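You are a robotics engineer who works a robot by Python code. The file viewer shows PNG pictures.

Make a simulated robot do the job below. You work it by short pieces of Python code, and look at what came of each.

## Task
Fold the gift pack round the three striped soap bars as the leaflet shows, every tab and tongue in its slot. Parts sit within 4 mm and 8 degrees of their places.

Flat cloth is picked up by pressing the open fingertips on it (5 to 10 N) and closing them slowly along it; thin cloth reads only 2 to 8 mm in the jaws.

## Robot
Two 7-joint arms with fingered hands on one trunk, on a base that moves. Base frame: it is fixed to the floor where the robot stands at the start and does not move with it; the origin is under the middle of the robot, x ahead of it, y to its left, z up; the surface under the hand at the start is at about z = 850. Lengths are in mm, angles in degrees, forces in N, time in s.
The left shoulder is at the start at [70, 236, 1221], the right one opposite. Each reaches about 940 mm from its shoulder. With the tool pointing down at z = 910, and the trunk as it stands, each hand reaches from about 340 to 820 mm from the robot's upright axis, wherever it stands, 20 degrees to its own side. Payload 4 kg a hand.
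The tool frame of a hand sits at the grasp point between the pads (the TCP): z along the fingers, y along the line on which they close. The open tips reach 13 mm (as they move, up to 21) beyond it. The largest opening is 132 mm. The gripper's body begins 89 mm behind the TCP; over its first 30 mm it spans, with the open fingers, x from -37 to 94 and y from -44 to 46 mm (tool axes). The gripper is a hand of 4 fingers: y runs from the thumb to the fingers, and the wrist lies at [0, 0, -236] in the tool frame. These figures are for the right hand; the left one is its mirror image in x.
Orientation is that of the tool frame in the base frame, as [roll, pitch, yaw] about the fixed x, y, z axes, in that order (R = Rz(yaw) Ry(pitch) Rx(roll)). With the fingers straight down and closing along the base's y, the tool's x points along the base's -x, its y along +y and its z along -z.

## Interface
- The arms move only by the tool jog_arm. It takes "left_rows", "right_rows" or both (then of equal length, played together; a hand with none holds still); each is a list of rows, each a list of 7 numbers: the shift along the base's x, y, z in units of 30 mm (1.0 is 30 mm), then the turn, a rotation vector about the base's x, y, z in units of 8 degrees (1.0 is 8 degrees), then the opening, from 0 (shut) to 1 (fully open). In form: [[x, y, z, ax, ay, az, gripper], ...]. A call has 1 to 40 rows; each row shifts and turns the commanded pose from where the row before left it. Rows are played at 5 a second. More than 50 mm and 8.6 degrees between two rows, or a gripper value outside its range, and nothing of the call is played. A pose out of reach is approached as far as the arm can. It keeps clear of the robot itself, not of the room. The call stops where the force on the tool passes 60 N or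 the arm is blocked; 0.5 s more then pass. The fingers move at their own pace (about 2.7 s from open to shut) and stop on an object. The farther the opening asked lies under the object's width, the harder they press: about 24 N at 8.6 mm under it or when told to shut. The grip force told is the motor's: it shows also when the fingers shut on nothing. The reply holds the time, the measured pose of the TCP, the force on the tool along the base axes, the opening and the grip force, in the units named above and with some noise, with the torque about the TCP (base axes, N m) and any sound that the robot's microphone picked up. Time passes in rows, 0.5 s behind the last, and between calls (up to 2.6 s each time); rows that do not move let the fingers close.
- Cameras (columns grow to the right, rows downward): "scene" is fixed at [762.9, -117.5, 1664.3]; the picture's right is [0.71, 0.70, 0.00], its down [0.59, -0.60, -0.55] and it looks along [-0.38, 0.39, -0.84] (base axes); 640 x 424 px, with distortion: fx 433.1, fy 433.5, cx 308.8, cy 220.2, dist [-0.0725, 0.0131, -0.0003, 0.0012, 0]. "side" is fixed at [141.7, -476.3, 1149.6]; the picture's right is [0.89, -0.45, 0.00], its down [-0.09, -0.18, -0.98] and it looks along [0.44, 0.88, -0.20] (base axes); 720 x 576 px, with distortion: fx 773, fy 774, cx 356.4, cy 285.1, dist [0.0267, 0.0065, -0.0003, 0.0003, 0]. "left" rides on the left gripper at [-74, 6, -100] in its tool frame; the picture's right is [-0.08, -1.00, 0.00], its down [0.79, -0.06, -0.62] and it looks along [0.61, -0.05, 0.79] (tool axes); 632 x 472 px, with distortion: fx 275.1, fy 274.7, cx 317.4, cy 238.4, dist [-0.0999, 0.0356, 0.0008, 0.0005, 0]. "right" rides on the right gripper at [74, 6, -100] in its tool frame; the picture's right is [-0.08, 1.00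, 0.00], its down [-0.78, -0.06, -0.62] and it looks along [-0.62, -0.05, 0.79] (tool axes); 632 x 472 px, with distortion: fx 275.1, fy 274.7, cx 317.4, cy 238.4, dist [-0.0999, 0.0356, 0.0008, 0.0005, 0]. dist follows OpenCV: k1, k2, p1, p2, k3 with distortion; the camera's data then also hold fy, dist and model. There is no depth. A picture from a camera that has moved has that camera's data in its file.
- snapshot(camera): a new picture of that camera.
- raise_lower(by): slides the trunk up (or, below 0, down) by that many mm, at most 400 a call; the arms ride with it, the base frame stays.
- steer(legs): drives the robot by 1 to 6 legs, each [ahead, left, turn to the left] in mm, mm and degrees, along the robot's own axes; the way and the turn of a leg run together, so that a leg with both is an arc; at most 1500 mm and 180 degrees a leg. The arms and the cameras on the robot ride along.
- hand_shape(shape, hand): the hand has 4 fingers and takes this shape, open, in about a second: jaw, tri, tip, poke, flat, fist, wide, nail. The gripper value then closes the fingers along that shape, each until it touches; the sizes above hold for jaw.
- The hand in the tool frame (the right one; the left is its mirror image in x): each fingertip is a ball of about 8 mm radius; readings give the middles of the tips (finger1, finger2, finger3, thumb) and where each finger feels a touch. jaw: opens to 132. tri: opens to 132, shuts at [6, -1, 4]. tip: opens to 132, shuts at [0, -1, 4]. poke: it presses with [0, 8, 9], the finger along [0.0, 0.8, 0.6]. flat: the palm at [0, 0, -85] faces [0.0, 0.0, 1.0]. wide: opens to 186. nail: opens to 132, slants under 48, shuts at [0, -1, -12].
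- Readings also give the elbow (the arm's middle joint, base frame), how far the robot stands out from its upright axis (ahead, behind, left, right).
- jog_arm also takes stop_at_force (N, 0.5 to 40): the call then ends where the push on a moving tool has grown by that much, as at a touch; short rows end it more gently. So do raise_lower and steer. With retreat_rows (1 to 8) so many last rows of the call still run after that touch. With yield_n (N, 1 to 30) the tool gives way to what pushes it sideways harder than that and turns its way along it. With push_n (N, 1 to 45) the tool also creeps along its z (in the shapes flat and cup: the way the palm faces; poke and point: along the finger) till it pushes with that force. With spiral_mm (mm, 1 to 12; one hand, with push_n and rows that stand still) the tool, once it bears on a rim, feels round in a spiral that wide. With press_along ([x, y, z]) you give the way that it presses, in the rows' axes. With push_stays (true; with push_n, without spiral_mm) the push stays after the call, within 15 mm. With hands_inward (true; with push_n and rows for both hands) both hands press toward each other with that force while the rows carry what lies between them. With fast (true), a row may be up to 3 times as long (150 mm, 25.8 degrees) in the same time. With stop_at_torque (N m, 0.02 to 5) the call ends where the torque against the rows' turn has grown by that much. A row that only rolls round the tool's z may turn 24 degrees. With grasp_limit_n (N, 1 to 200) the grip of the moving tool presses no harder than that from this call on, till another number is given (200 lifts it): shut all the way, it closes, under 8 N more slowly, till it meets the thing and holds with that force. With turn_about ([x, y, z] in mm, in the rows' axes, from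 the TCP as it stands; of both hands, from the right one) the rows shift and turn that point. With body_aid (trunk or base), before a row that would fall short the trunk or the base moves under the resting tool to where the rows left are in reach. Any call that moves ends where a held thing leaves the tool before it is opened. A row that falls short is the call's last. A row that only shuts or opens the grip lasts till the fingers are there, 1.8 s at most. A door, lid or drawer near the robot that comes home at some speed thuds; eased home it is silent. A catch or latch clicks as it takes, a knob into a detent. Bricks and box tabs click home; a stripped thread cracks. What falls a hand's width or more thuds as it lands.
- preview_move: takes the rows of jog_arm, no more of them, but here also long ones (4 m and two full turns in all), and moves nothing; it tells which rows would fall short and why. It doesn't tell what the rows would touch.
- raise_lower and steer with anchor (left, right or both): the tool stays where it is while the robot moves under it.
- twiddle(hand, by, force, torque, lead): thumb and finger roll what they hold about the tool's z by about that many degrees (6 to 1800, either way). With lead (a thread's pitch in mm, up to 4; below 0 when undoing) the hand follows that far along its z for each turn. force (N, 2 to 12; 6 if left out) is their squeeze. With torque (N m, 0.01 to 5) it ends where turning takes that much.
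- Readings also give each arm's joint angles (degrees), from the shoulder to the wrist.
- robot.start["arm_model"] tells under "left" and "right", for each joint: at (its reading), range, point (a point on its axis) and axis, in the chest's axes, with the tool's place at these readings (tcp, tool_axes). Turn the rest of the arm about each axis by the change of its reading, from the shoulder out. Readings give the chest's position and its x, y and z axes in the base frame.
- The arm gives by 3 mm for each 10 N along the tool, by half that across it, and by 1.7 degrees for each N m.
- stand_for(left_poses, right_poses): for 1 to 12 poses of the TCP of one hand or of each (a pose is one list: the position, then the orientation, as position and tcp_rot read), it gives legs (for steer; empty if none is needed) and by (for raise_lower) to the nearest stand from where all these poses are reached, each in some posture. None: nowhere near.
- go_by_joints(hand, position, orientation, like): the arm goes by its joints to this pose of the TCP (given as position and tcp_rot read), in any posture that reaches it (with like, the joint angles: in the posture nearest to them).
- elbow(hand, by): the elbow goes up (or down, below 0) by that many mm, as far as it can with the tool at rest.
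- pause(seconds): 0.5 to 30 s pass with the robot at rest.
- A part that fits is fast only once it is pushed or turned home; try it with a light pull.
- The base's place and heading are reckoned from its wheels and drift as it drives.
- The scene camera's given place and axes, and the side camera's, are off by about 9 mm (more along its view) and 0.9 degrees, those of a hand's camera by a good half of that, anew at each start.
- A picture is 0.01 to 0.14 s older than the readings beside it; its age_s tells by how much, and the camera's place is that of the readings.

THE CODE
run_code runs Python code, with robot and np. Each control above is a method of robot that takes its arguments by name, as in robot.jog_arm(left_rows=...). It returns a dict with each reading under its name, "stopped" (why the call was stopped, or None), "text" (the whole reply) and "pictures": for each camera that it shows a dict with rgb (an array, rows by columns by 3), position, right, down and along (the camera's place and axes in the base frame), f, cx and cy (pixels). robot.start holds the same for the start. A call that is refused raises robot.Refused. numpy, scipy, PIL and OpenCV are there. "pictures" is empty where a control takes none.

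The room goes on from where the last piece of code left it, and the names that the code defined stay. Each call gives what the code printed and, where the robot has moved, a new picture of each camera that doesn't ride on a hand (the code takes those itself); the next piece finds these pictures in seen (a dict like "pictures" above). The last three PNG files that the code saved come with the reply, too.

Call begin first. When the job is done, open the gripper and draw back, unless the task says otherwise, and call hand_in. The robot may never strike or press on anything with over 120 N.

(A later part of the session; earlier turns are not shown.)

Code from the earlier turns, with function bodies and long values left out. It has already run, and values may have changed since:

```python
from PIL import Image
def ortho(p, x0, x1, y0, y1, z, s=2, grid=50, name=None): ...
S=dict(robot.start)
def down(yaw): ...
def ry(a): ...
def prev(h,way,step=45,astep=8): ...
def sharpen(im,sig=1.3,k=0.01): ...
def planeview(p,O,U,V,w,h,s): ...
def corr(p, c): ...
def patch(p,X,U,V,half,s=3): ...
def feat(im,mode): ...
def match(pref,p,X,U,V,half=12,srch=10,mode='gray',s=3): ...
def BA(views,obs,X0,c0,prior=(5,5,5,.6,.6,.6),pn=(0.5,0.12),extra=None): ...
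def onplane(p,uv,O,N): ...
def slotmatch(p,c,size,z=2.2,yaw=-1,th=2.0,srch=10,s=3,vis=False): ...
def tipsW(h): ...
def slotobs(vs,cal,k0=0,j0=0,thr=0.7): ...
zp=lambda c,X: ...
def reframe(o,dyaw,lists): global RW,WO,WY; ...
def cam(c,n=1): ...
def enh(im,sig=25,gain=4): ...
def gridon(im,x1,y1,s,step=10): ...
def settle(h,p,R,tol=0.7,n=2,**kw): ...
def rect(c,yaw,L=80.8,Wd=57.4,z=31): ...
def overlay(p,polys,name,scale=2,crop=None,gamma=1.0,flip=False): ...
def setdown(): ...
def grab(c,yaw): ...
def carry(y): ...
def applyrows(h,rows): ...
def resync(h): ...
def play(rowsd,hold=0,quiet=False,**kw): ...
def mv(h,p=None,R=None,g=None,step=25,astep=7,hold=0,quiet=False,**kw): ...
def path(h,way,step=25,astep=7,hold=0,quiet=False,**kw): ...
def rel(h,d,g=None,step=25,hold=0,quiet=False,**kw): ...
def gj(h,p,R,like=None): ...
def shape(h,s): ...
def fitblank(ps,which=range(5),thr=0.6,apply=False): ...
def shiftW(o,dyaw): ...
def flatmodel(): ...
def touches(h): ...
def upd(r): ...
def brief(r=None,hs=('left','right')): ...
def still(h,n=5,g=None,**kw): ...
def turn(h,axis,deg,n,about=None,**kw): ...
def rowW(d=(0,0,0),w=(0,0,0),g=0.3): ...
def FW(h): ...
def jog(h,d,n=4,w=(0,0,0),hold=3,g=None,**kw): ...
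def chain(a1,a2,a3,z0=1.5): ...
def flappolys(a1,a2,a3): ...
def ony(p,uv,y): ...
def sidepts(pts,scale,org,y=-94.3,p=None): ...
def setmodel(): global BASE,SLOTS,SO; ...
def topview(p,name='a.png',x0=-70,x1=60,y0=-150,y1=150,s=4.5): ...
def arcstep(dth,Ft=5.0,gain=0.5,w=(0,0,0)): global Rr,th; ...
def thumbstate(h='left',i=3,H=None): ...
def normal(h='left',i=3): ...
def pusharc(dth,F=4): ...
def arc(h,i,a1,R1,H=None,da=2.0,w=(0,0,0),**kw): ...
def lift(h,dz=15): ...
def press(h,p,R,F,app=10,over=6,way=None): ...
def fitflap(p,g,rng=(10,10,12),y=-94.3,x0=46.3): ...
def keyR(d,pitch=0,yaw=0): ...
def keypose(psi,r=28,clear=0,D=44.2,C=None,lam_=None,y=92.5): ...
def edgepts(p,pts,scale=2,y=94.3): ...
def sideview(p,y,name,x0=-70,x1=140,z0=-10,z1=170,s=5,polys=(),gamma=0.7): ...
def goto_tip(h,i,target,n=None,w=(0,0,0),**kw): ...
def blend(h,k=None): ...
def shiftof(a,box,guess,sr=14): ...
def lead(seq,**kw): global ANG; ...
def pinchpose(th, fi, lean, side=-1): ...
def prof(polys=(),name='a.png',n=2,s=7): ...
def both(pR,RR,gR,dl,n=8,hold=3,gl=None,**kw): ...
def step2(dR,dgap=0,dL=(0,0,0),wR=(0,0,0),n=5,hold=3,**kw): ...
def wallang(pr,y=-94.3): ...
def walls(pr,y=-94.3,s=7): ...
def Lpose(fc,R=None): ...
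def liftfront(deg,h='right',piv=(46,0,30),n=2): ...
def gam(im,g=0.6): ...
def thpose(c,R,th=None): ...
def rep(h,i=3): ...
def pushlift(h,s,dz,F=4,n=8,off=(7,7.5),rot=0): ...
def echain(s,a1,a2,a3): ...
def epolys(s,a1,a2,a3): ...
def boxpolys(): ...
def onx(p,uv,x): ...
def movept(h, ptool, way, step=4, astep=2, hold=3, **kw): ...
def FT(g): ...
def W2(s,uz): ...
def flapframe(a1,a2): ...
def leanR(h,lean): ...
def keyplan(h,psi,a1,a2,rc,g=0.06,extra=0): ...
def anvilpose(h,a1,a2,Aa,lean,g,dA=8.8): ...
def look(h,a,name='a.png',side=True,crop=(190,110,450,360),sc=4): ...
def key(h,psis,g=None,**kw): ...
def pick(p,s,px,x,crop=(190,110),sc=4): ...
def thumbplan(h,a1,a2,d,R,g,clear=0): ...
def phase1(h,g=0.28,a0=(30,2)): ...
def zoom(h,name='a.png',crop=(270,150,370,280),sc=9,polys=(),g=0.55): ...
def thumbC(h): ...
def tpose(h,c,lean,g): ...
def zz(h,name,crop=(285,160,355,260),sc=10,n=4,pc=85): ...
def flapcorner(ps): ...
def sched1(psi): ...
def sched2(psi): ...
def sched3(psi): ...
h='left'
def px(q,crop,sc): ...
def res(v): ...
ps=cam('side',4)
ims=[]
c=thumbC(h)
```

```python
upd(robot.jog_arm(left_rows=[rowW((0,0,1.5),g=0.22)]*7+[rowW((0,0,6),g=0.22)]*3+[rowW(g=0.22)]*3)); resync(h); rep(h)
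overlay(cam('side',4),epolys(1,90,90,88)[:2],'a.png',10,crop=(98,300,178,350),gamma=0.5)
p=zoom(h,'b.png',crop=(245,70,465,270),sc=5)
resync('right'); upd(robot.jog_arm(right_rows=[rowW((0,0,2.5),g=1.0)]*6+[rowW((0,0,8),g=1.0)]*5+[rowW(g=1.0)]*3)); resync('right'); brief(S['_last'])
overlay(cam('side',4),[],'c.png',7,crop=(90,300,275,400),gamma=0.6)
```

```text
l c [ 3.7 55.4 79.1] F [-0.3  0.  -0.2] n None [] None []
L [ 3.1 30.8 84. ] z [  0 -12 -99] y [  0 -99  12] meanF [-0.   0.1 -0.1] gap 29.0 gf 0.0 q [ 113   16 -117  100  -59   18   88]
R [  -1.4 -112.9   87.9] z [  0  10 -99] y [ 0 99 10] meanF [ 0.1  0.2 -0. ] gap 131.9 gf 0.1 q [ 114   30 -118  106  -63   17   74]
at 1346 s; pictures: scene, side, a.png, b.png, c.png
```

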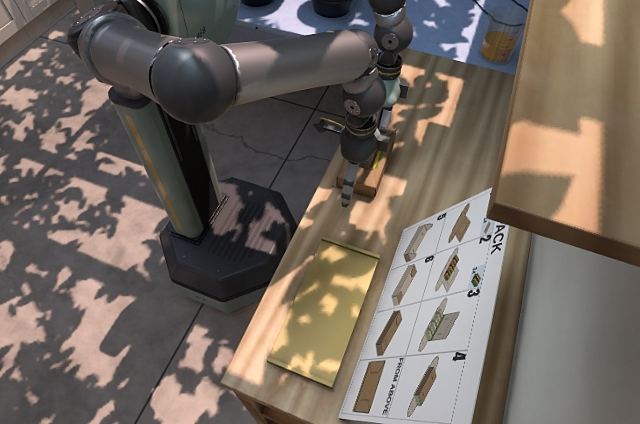

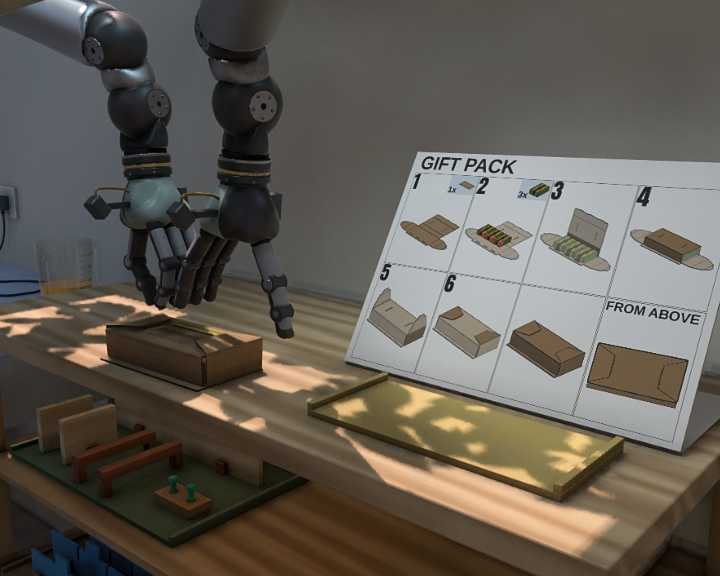

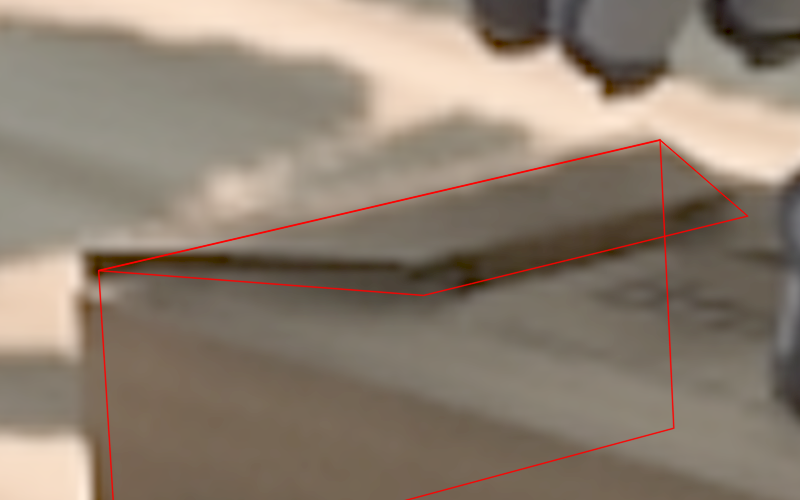

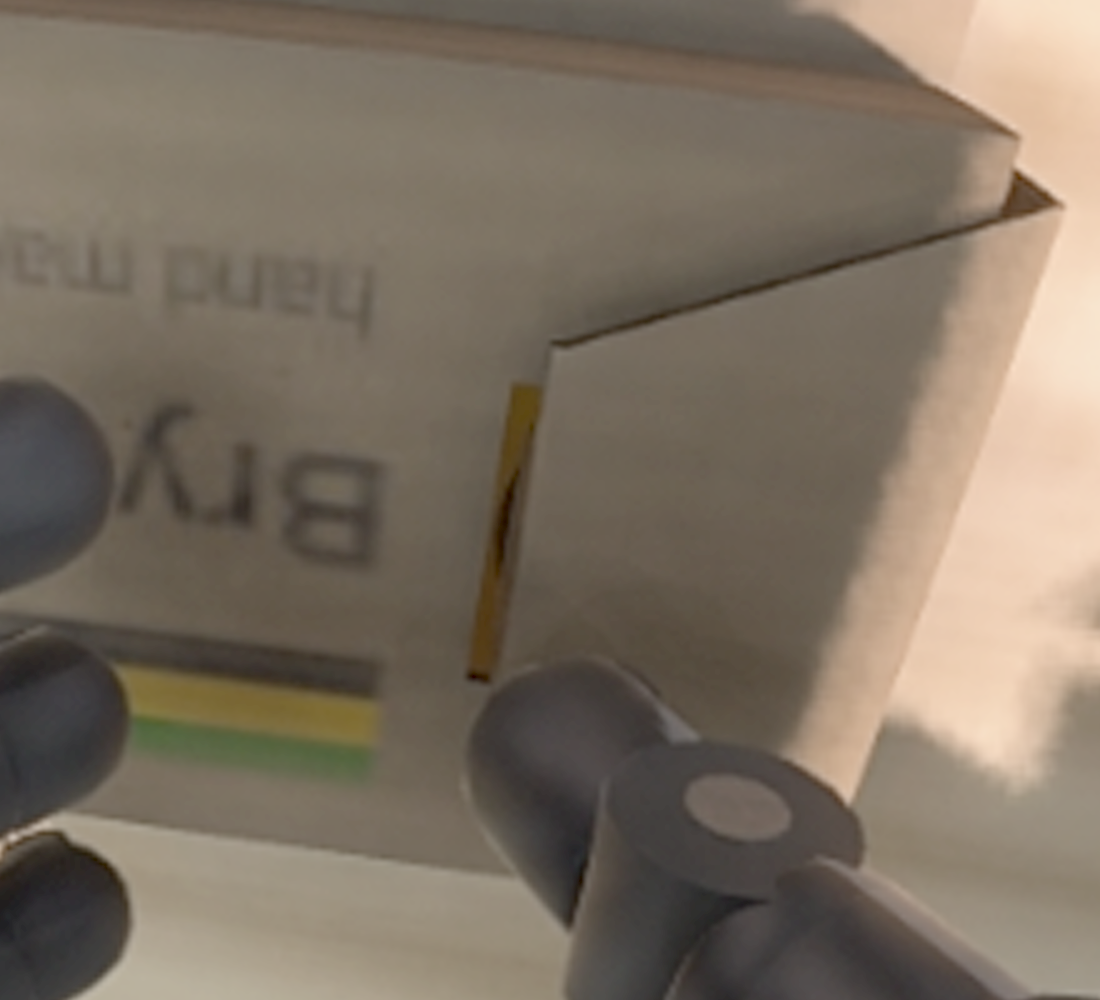

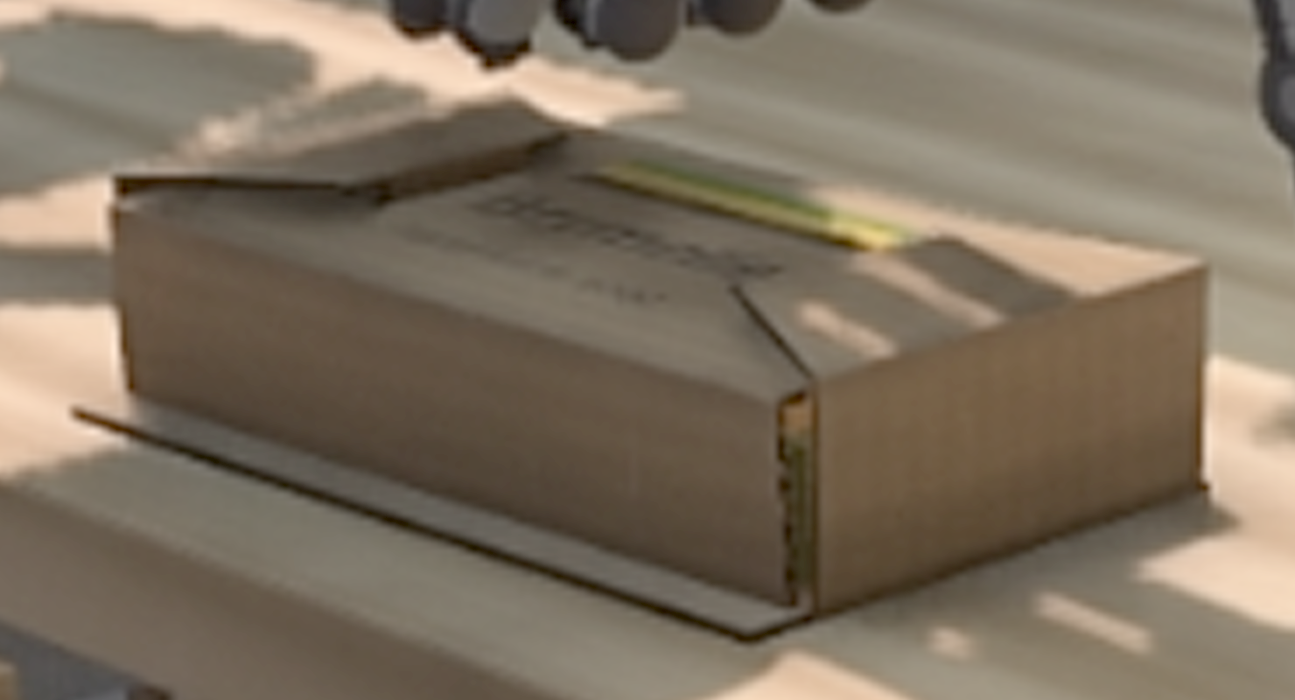

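```python
mv('right',[-20,-170,150],down(0),step=15,astep=3,hold=1)
h='left'
mv(h,[0,30,110],down(180),g=1.0,step=8,astep=3,hold=8)
pT=cam(h,4); overlay(pT,[],'a.png',2,gamma=0.7)
Rf=ry(-25)*down(180); print(Rf.as_matrix().round(2))
way=[([-70,0,110],down(180),None),([-115,0,80],Rf,None),([-115,0,45],Rf,None)]
prev(h,way)
```

```text
R [ -21.7 -168.5  151.2] z [   0    0 -100] y [  0 100   0] F [0.8 0.5 1. ] gap 131.9 gf 0.1 q [ 124   35 -119  112  -72   22   71]
L [ -1.6  29.9 110.4] z [   0    0 -100] y [   0 -100    0] meanF [ 0.1 -0.3 -0.1] gap 131.5 gf 0.1 q [ 116   10 -116   98  -66   23   89]
[[ 0.9 -0.   0.4]
 [-0.  -1.   0. ]
 [ 0.4 -0.  -0.9]]
PREVIEW 7 rows: every row is in reach
left fingertips at the last pose, as now bent (base frame): [[280.0, 345.0, 881.0], [299.0, 353.0, 891.0], [318.0, 362.0, 900.0], [237.0, 490.0, 893.0]]
at 1351 s; pictures: scene, side, a.png
```

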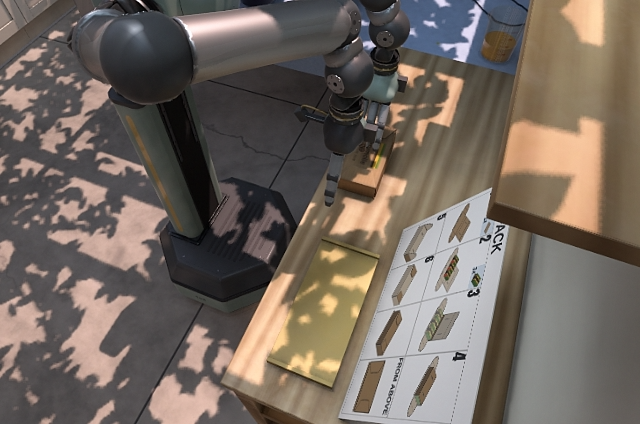

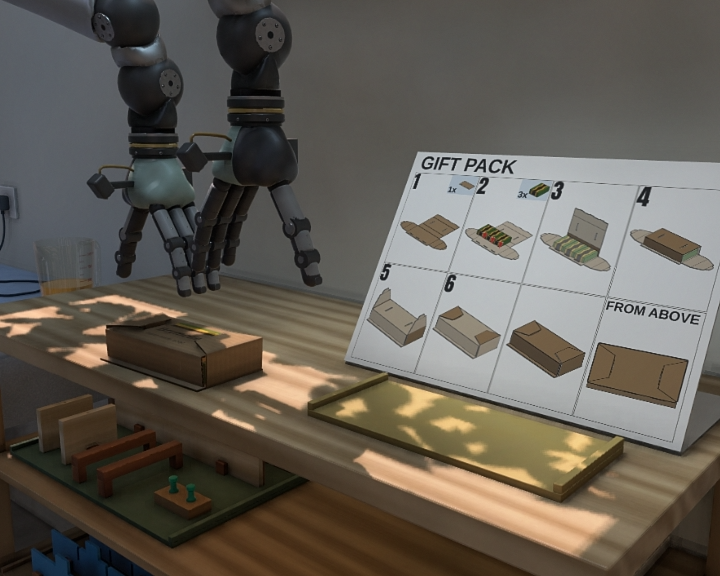

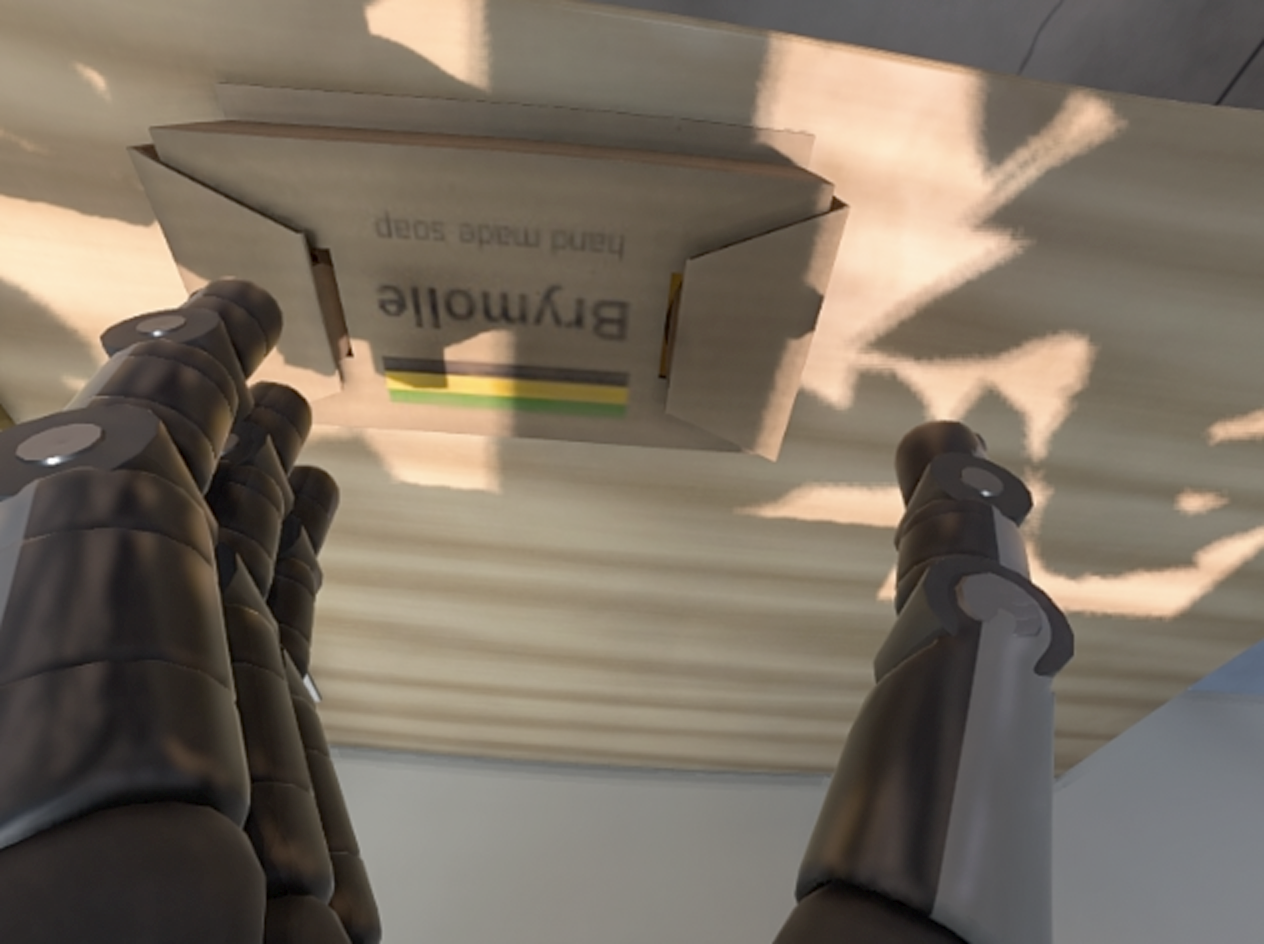

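```python
mv('right',[-40,-230,170],down(0),step=15,astep=3,hold=1)
path(h,way,step=10,astep=3,hold=4)
pF=cam(h,5); overlay(pF,[],'a.png',2,gamma=0.7,flip=True)
print(pF['position'])
im=planeview(pF,np.array([-50.,110,60]),np.array([0,-1.,0]),np.array([0,0,-1.]),230,70,6); Image.fromarray(np.clip((im/255.)**0.6*255,0,255).astype(np.uint8)).save('b.png')
```

```text
R [ -40.  -228.7  170.9] z [   0    0 -100] y [  0 100   0] F [-0.1  0.8  0.4] gap 131.9 gf 0.0 q [ 130   44 -122  115  -76   23   65]
L [-116.9   -1.1   45.5] z [ 42   0 -91] y [   0 -100    0] meanF [ 0.2  0.  -0.2] gap 131.5 gf 0.0 q [ 115   -7 -116  127  -70  -15  134]
[-217.8   -0.3  103.5]
at 1357 s; pictures: scene, side, a.png, b.png
```

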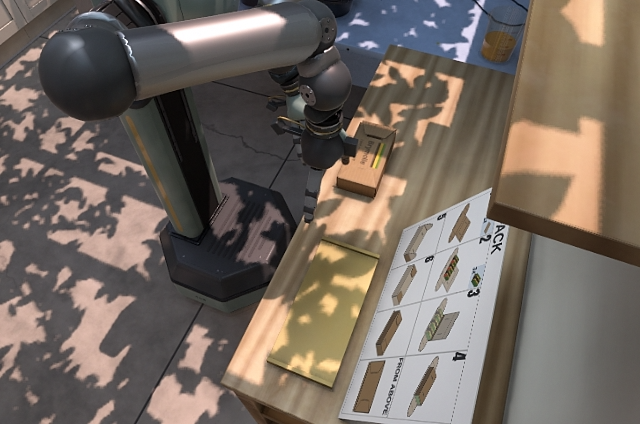

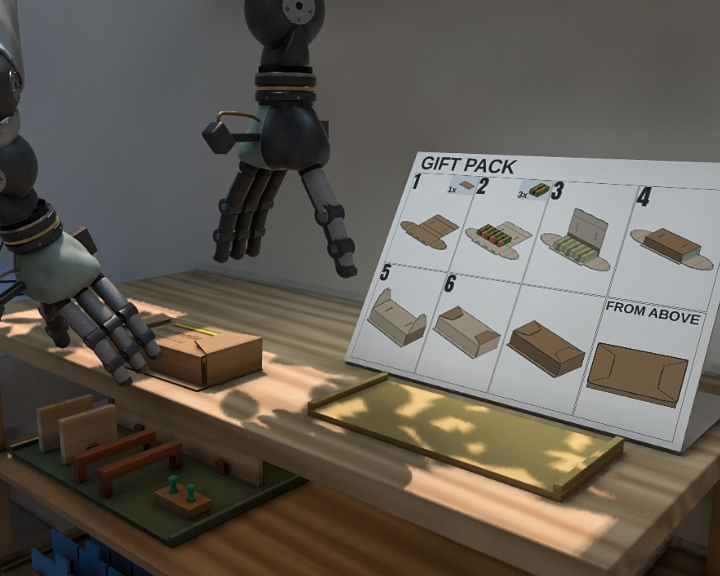

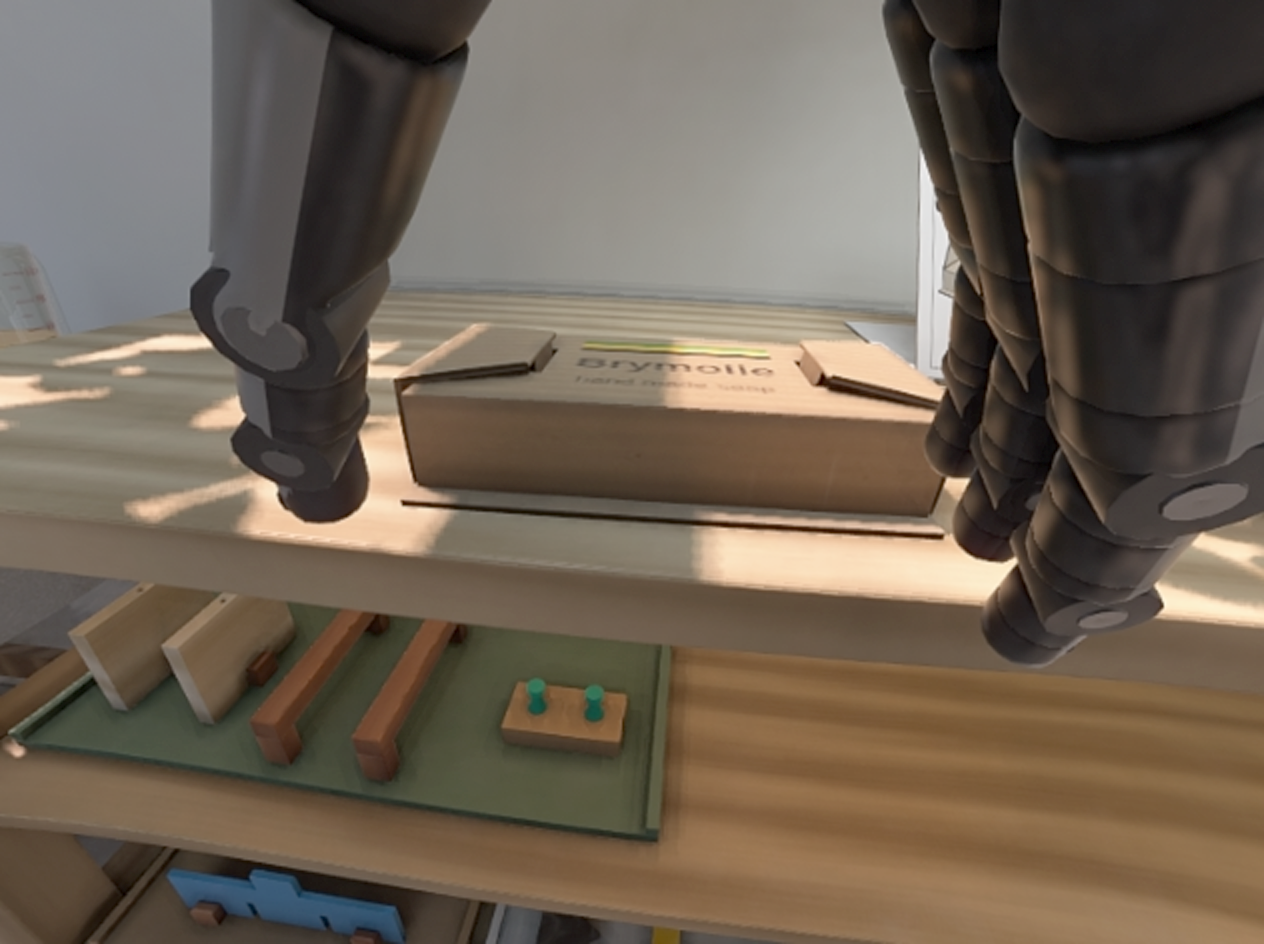

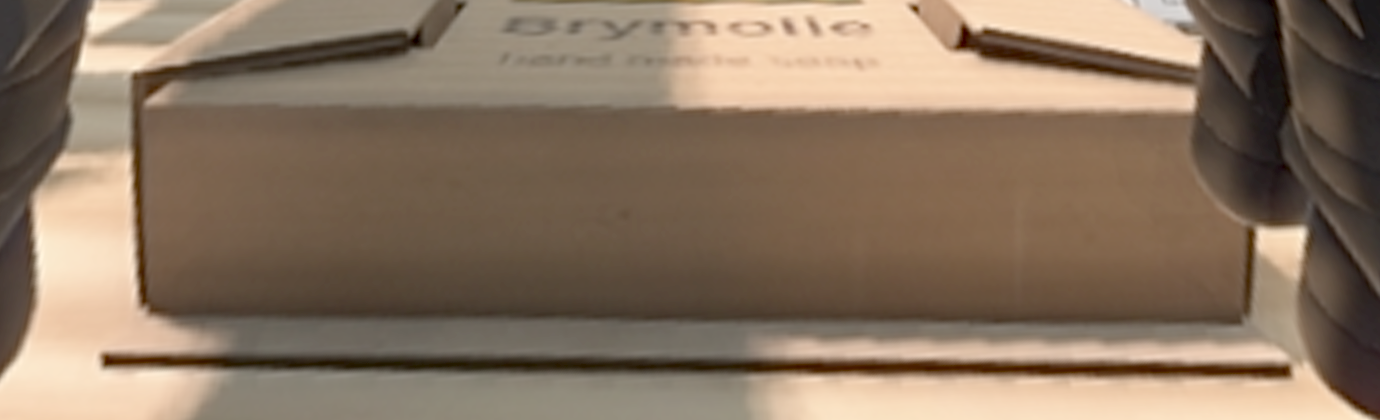

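```python
Rg=ry(-33)*down(180)
mv(h,[-108,52,40],Rg,step=8,astep=3,hold=4)
pL=cam(h,8)
mv(h,[-108,-58,40],Rg,step=10,astep=3,hold=4)
pR_=cam(h,8)
print(pL['position'],pR_['position'])
for nm,pp,y0 in (('a.png',pL,105),('b.png',pR_,-35)):
    im=planeview(pp,np.array([-24.,y0,62]),np.array([0,-1.,0]),np.array([0,0,-1.]),75,40,16); Image.fromarray(np.clip((im/255.)**0.6*255,0,255).astype(np.uint8)).save(nm)
```

```text
L [-108.5   51.3   40.6] z [ 55   0 -84] y [  -1 -100    0] meanF [0.2 0.  0.1] gap 131.5 gf 0.0 q [ 115   -8 -123  136  -74  -27  144]
L [-108.2  -59.3   39.6] z [ 55   1 -84] y [   1 -100    0] meanF [-0.1  0.3 -0.4] gap 131.5 gf 0.0 q [ 114  -20 -116  118  -75  -18  140]
[-217.8   52.6   83.9] [-217.9  -57.5   84. ]
at 1363 s; pictures: scene, side, a.png, b.png
```

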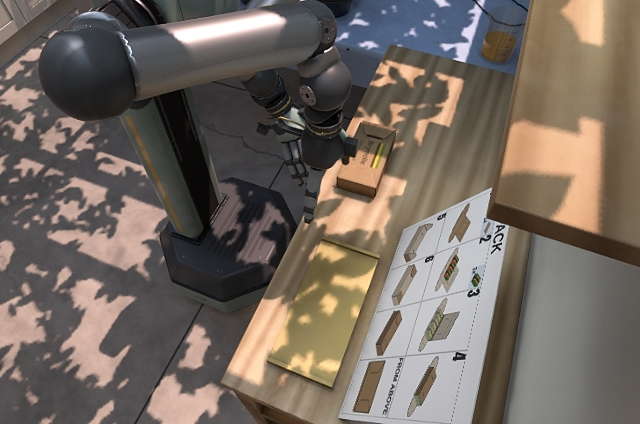

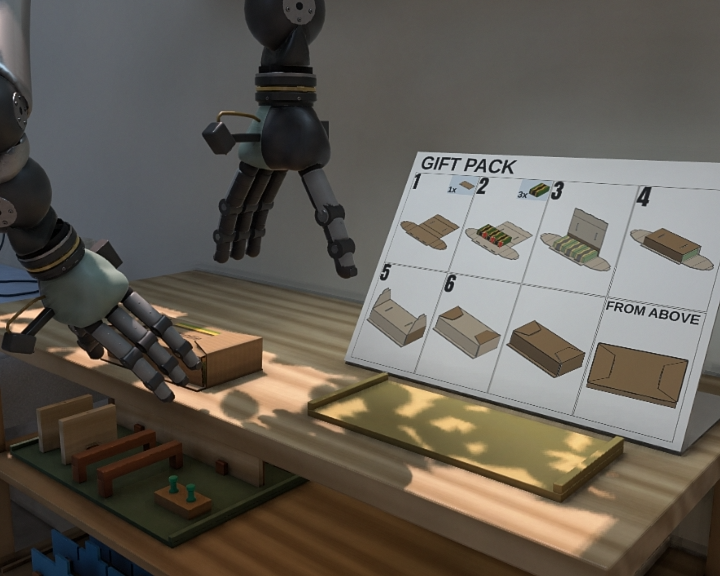

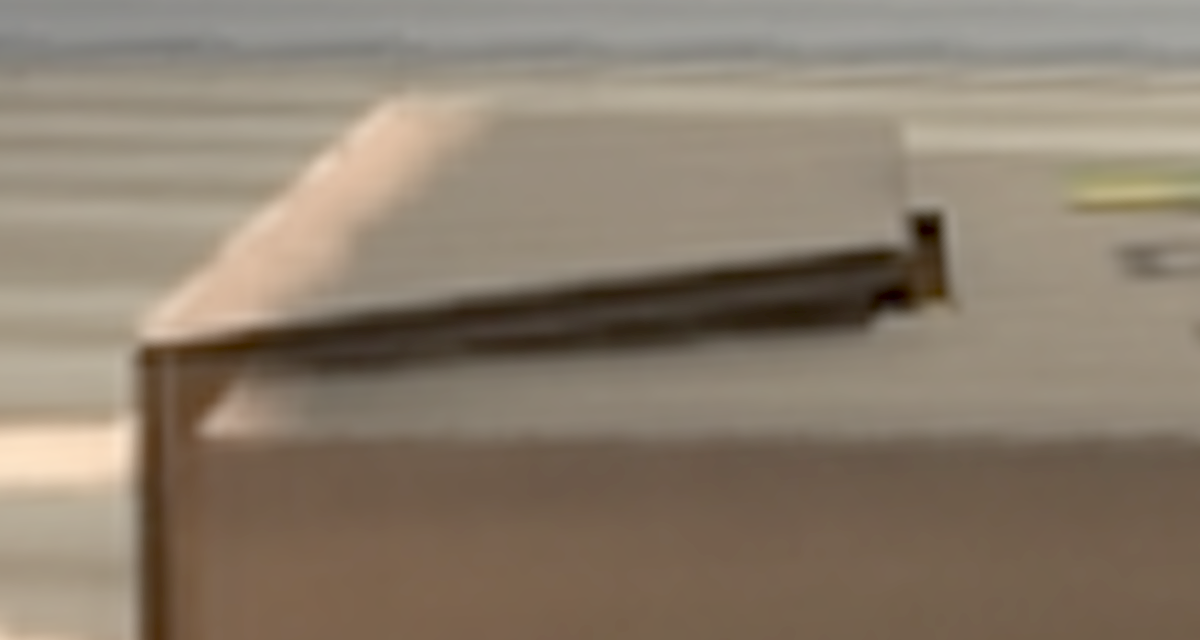

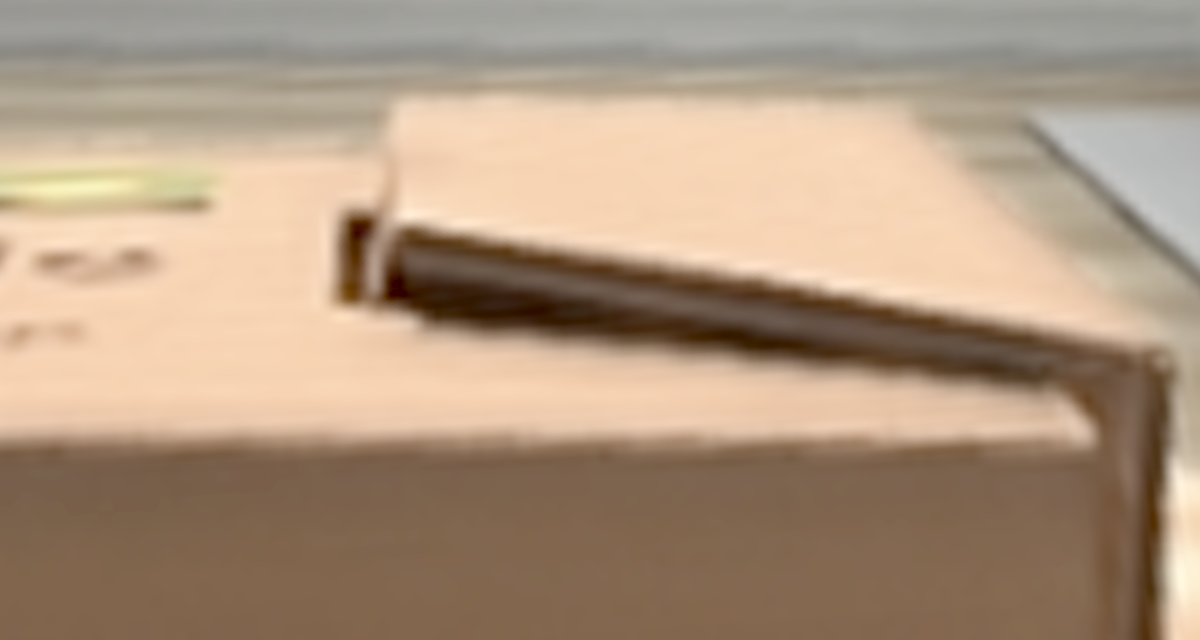

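```python
path(h,[([-108,-58,90],Rg,None),([-60,-40,100],down(180),None),([0,-36,70],down(180),None)],step=10,astep=3,hold=4)
views={}
views['R1']=cam(h,6)
mv(h,[0,-12,70],down(180),step=8,hold=4,quiet=True); views['R2']=cam(h,6)
mv(h,[0,16,70],down(180),step=8,hold=4,quiet=True); views['L2']=cam(h,6)
mv(h,[0,40,70],down(180),step=8,hold=4,quiet=True); views['L1']=cam(h,6)
ims=[]
for k,pp in views.items():
    yc=-57.5 if k[0]=='R' else 49
    im=ortho(pp,-30,30,yc-10,yc+10,41.2,s=16,grid=0); im=np.clip((im/255.)**0.5*255*1.15,0,255).astype(np.uint8)
    if k[0]=='R': im=im[:,::-1]
    ims.append(np.ascontiguousarray(im)); print(k,pp['position'])
Image.fromarray(np.hstack(ims)).save('a.png')
```

```text
L [ -0.8 -35.6  70.9] z [   0    0 -100] y [   0 -100    0] meanF [ 0.3  0.3 -0. ] gap 131.5 gf 0.1 q [ 111   -1 -117   88  -64   22   91]
R1 [-67.4 -36.1 167. ]
R2 [-67.8 -11.8 166.5]
L2 [-67.9  18.2 166.9]
L1 [-69.1  40.2 167.5]
at 1373 s; pictures: scene, side, a.png
```

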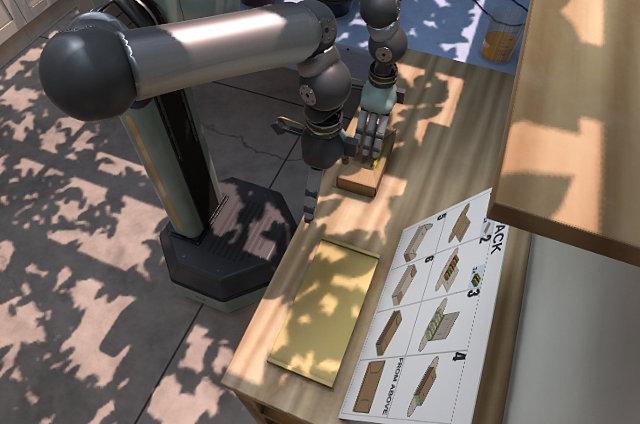

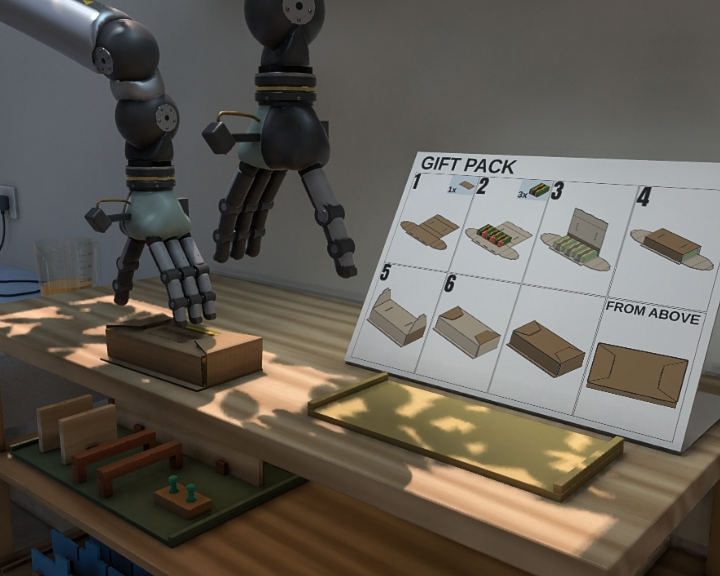

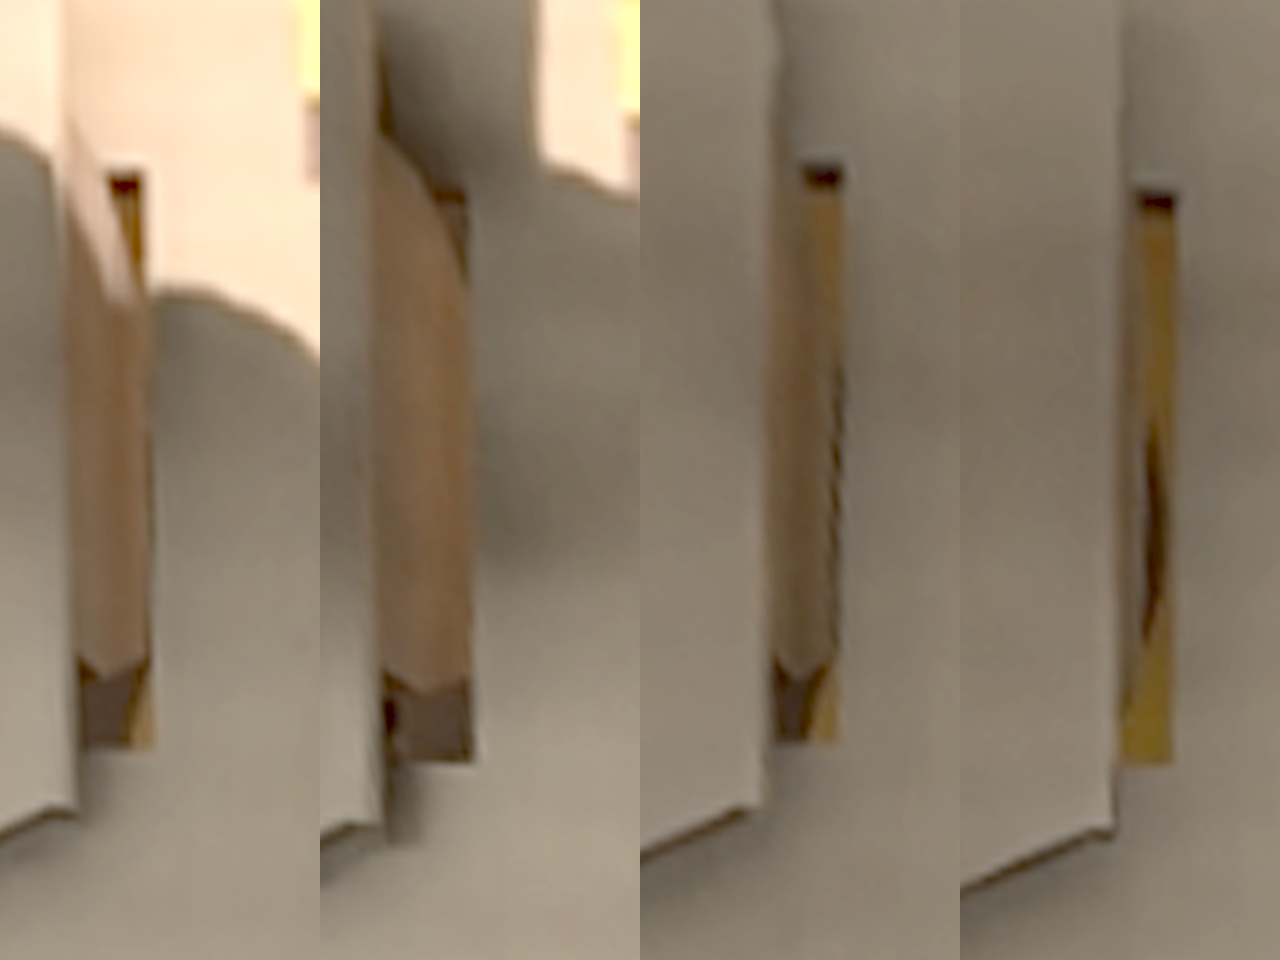

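```python
h='left'
mv(h,[-1,100,80],down(180),step=10,hold=1,quiet=True)
h='right'
shape(h,'nail')
Rn=down(90)
prev(h,[([-30,-170,150],down(45),None),([-20,-110,110],Rn,None)])
path(h,[([-30,-170,150],down(45),0.3),([-20,-110,110],Rn,0.3)],step=12,astep=6,hold=5)
print(S['right_fingertips'],S['right_finger_gap'])
pN=cam(h,3); overlay(pN,[],'a.png',2,gamma=0.7)
overlay(cam('side',3),[],'b.png',5,crop=(130,180,350,400),gamma=0.6)
```

```text
PREVIEW 12 rows: every row is in reach
right fingertips at the last pose, as now bent (base frame): [[317.0, 296.0, 969.0], [331.0, 327.0, 955.0], [297.0, 337.0, 971.0], [468.0, 390.0, 956.0]]
R [ -19.6 -110.   110.5] z [   0    0 -100] y [-100    0    0] meanF [-0.1  0.2  0. ] gap 39.5 gf 0.0 q [ 123   23 -125  110  -60   22   -9]
[[22.9, 97.8, -8.1], [-0.9, 27.1, -11.7], [-23.6, 102.4, -13.6], [0.0, -29.9, -12.9]] 39.5
at 1380 s; pictures: scene, side, a.png, b.png
```

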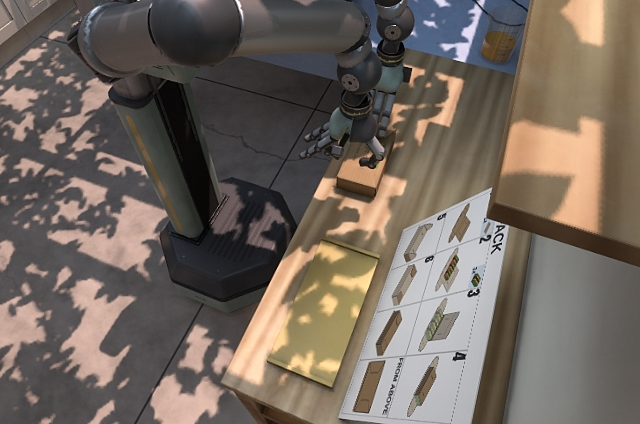

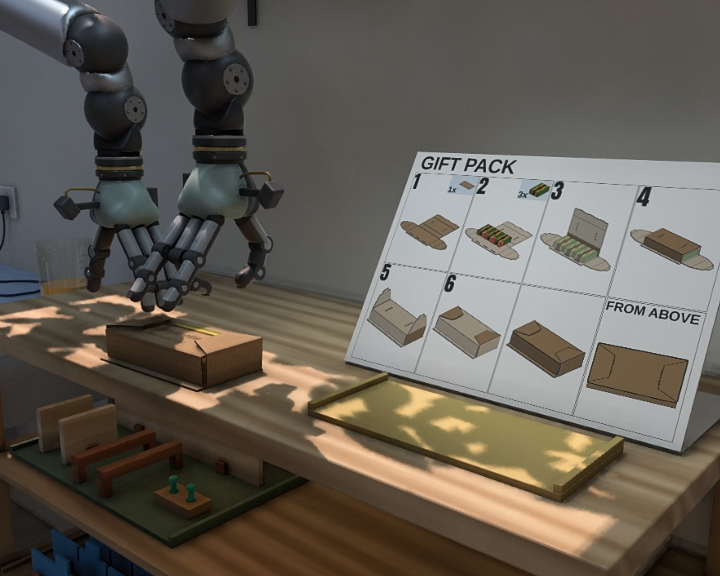

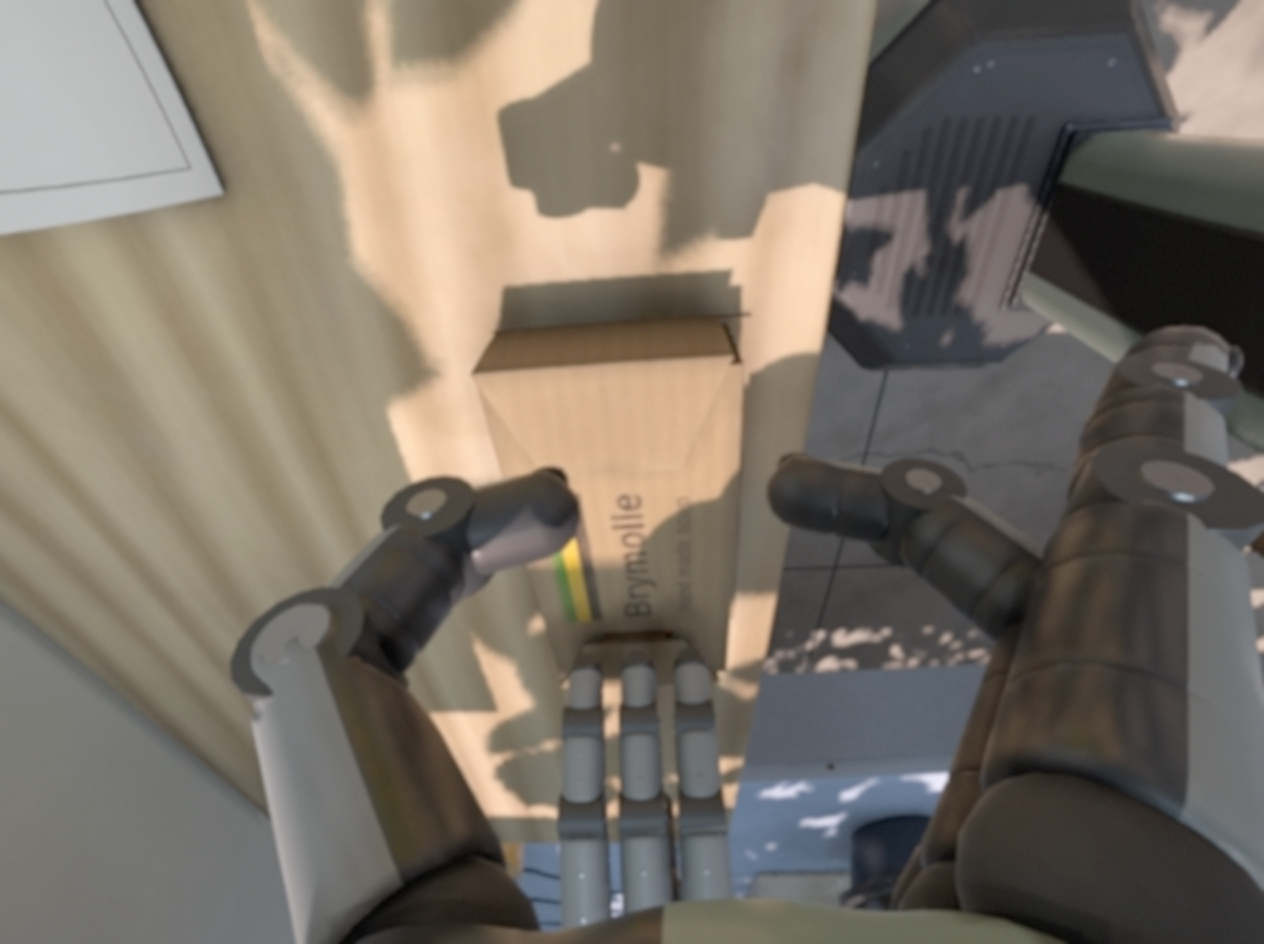

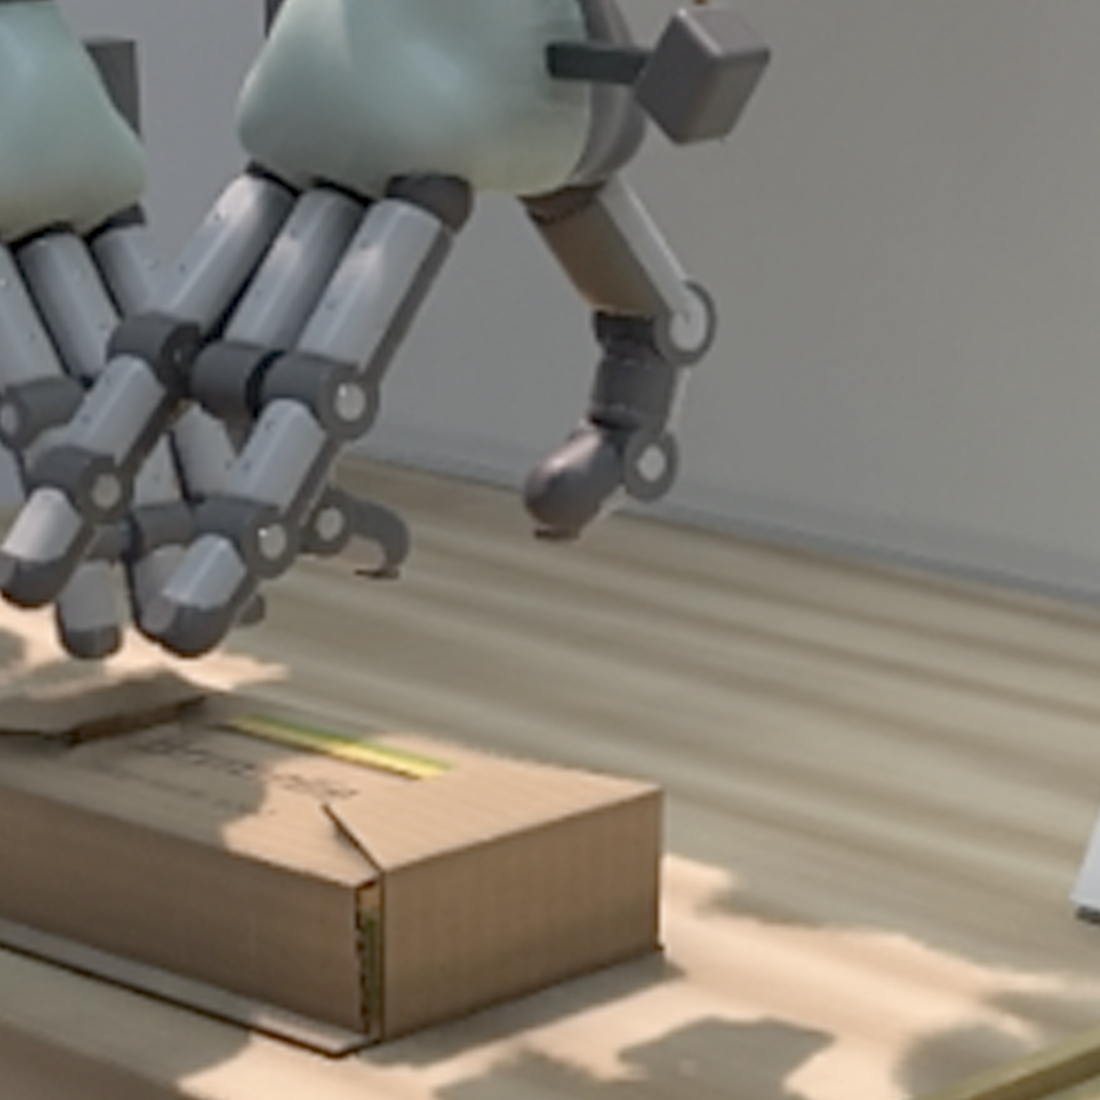

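```python
press('left',[-3,94,48],down(180),20)
h='right'
still(h,5,g=0.46,quiet=True); print(S['right_fingertips'],S['right_finger_gap'])
path(h,[([0,-64,85],Rn,None),([0,-64,66],Rn,None)],step=6,hold=4)
print(tipsW(h).round(1))
p=cam(h,3); overlay(p,epolys(-1,87.5,88.3,85)[:2],'a.png',4,crop=(190,110,450,330),gamma=0.8)
overlay(cam('side',3),[],'b.png',6,crop=(130,250,320,400),gamma=0.6)
```

```text
L [-2.9 96.1 46.7] z [   1   -5 -100] y [  -1 -100    5] meanF [-2.   4.  15.5] gap 131.5 gf 0.1 q [ 112   20 -123  105  -58   14   85]
    touch tool [[-22.7, 75.8, 10.7], [-0.1, 75.0, 11.3], [23.1, 74.2, 10.8], None] W [[-26.1, 20.1, 39.4], [-3.5, 20.7, 38.9], [19.7, 21.4, 39.6], None]
[[23.2, 103.7, -12.8], [0.3, 38.8, -2.3], [-23.6, 102.4, -13.6], [-0.2, -40.2, -3.8]] 60.6
R [  0.  -64.7  66.3] z [   0    0 -100] y [-100    0    0] meanF [ 0.2 -0.  -0.3] gap 60.6 gf 0.0 q [ 116   15 -125  102  -58   19   -8]
[[-103.6  -88.1   79.3]
 [ -38.8  -65.1   68.7]
 [-102.4  -41.3   80. ]
 [  40.3  -64.4   70. ]]
at 1392 s; pictures: scene, side, a.png, b.png
```

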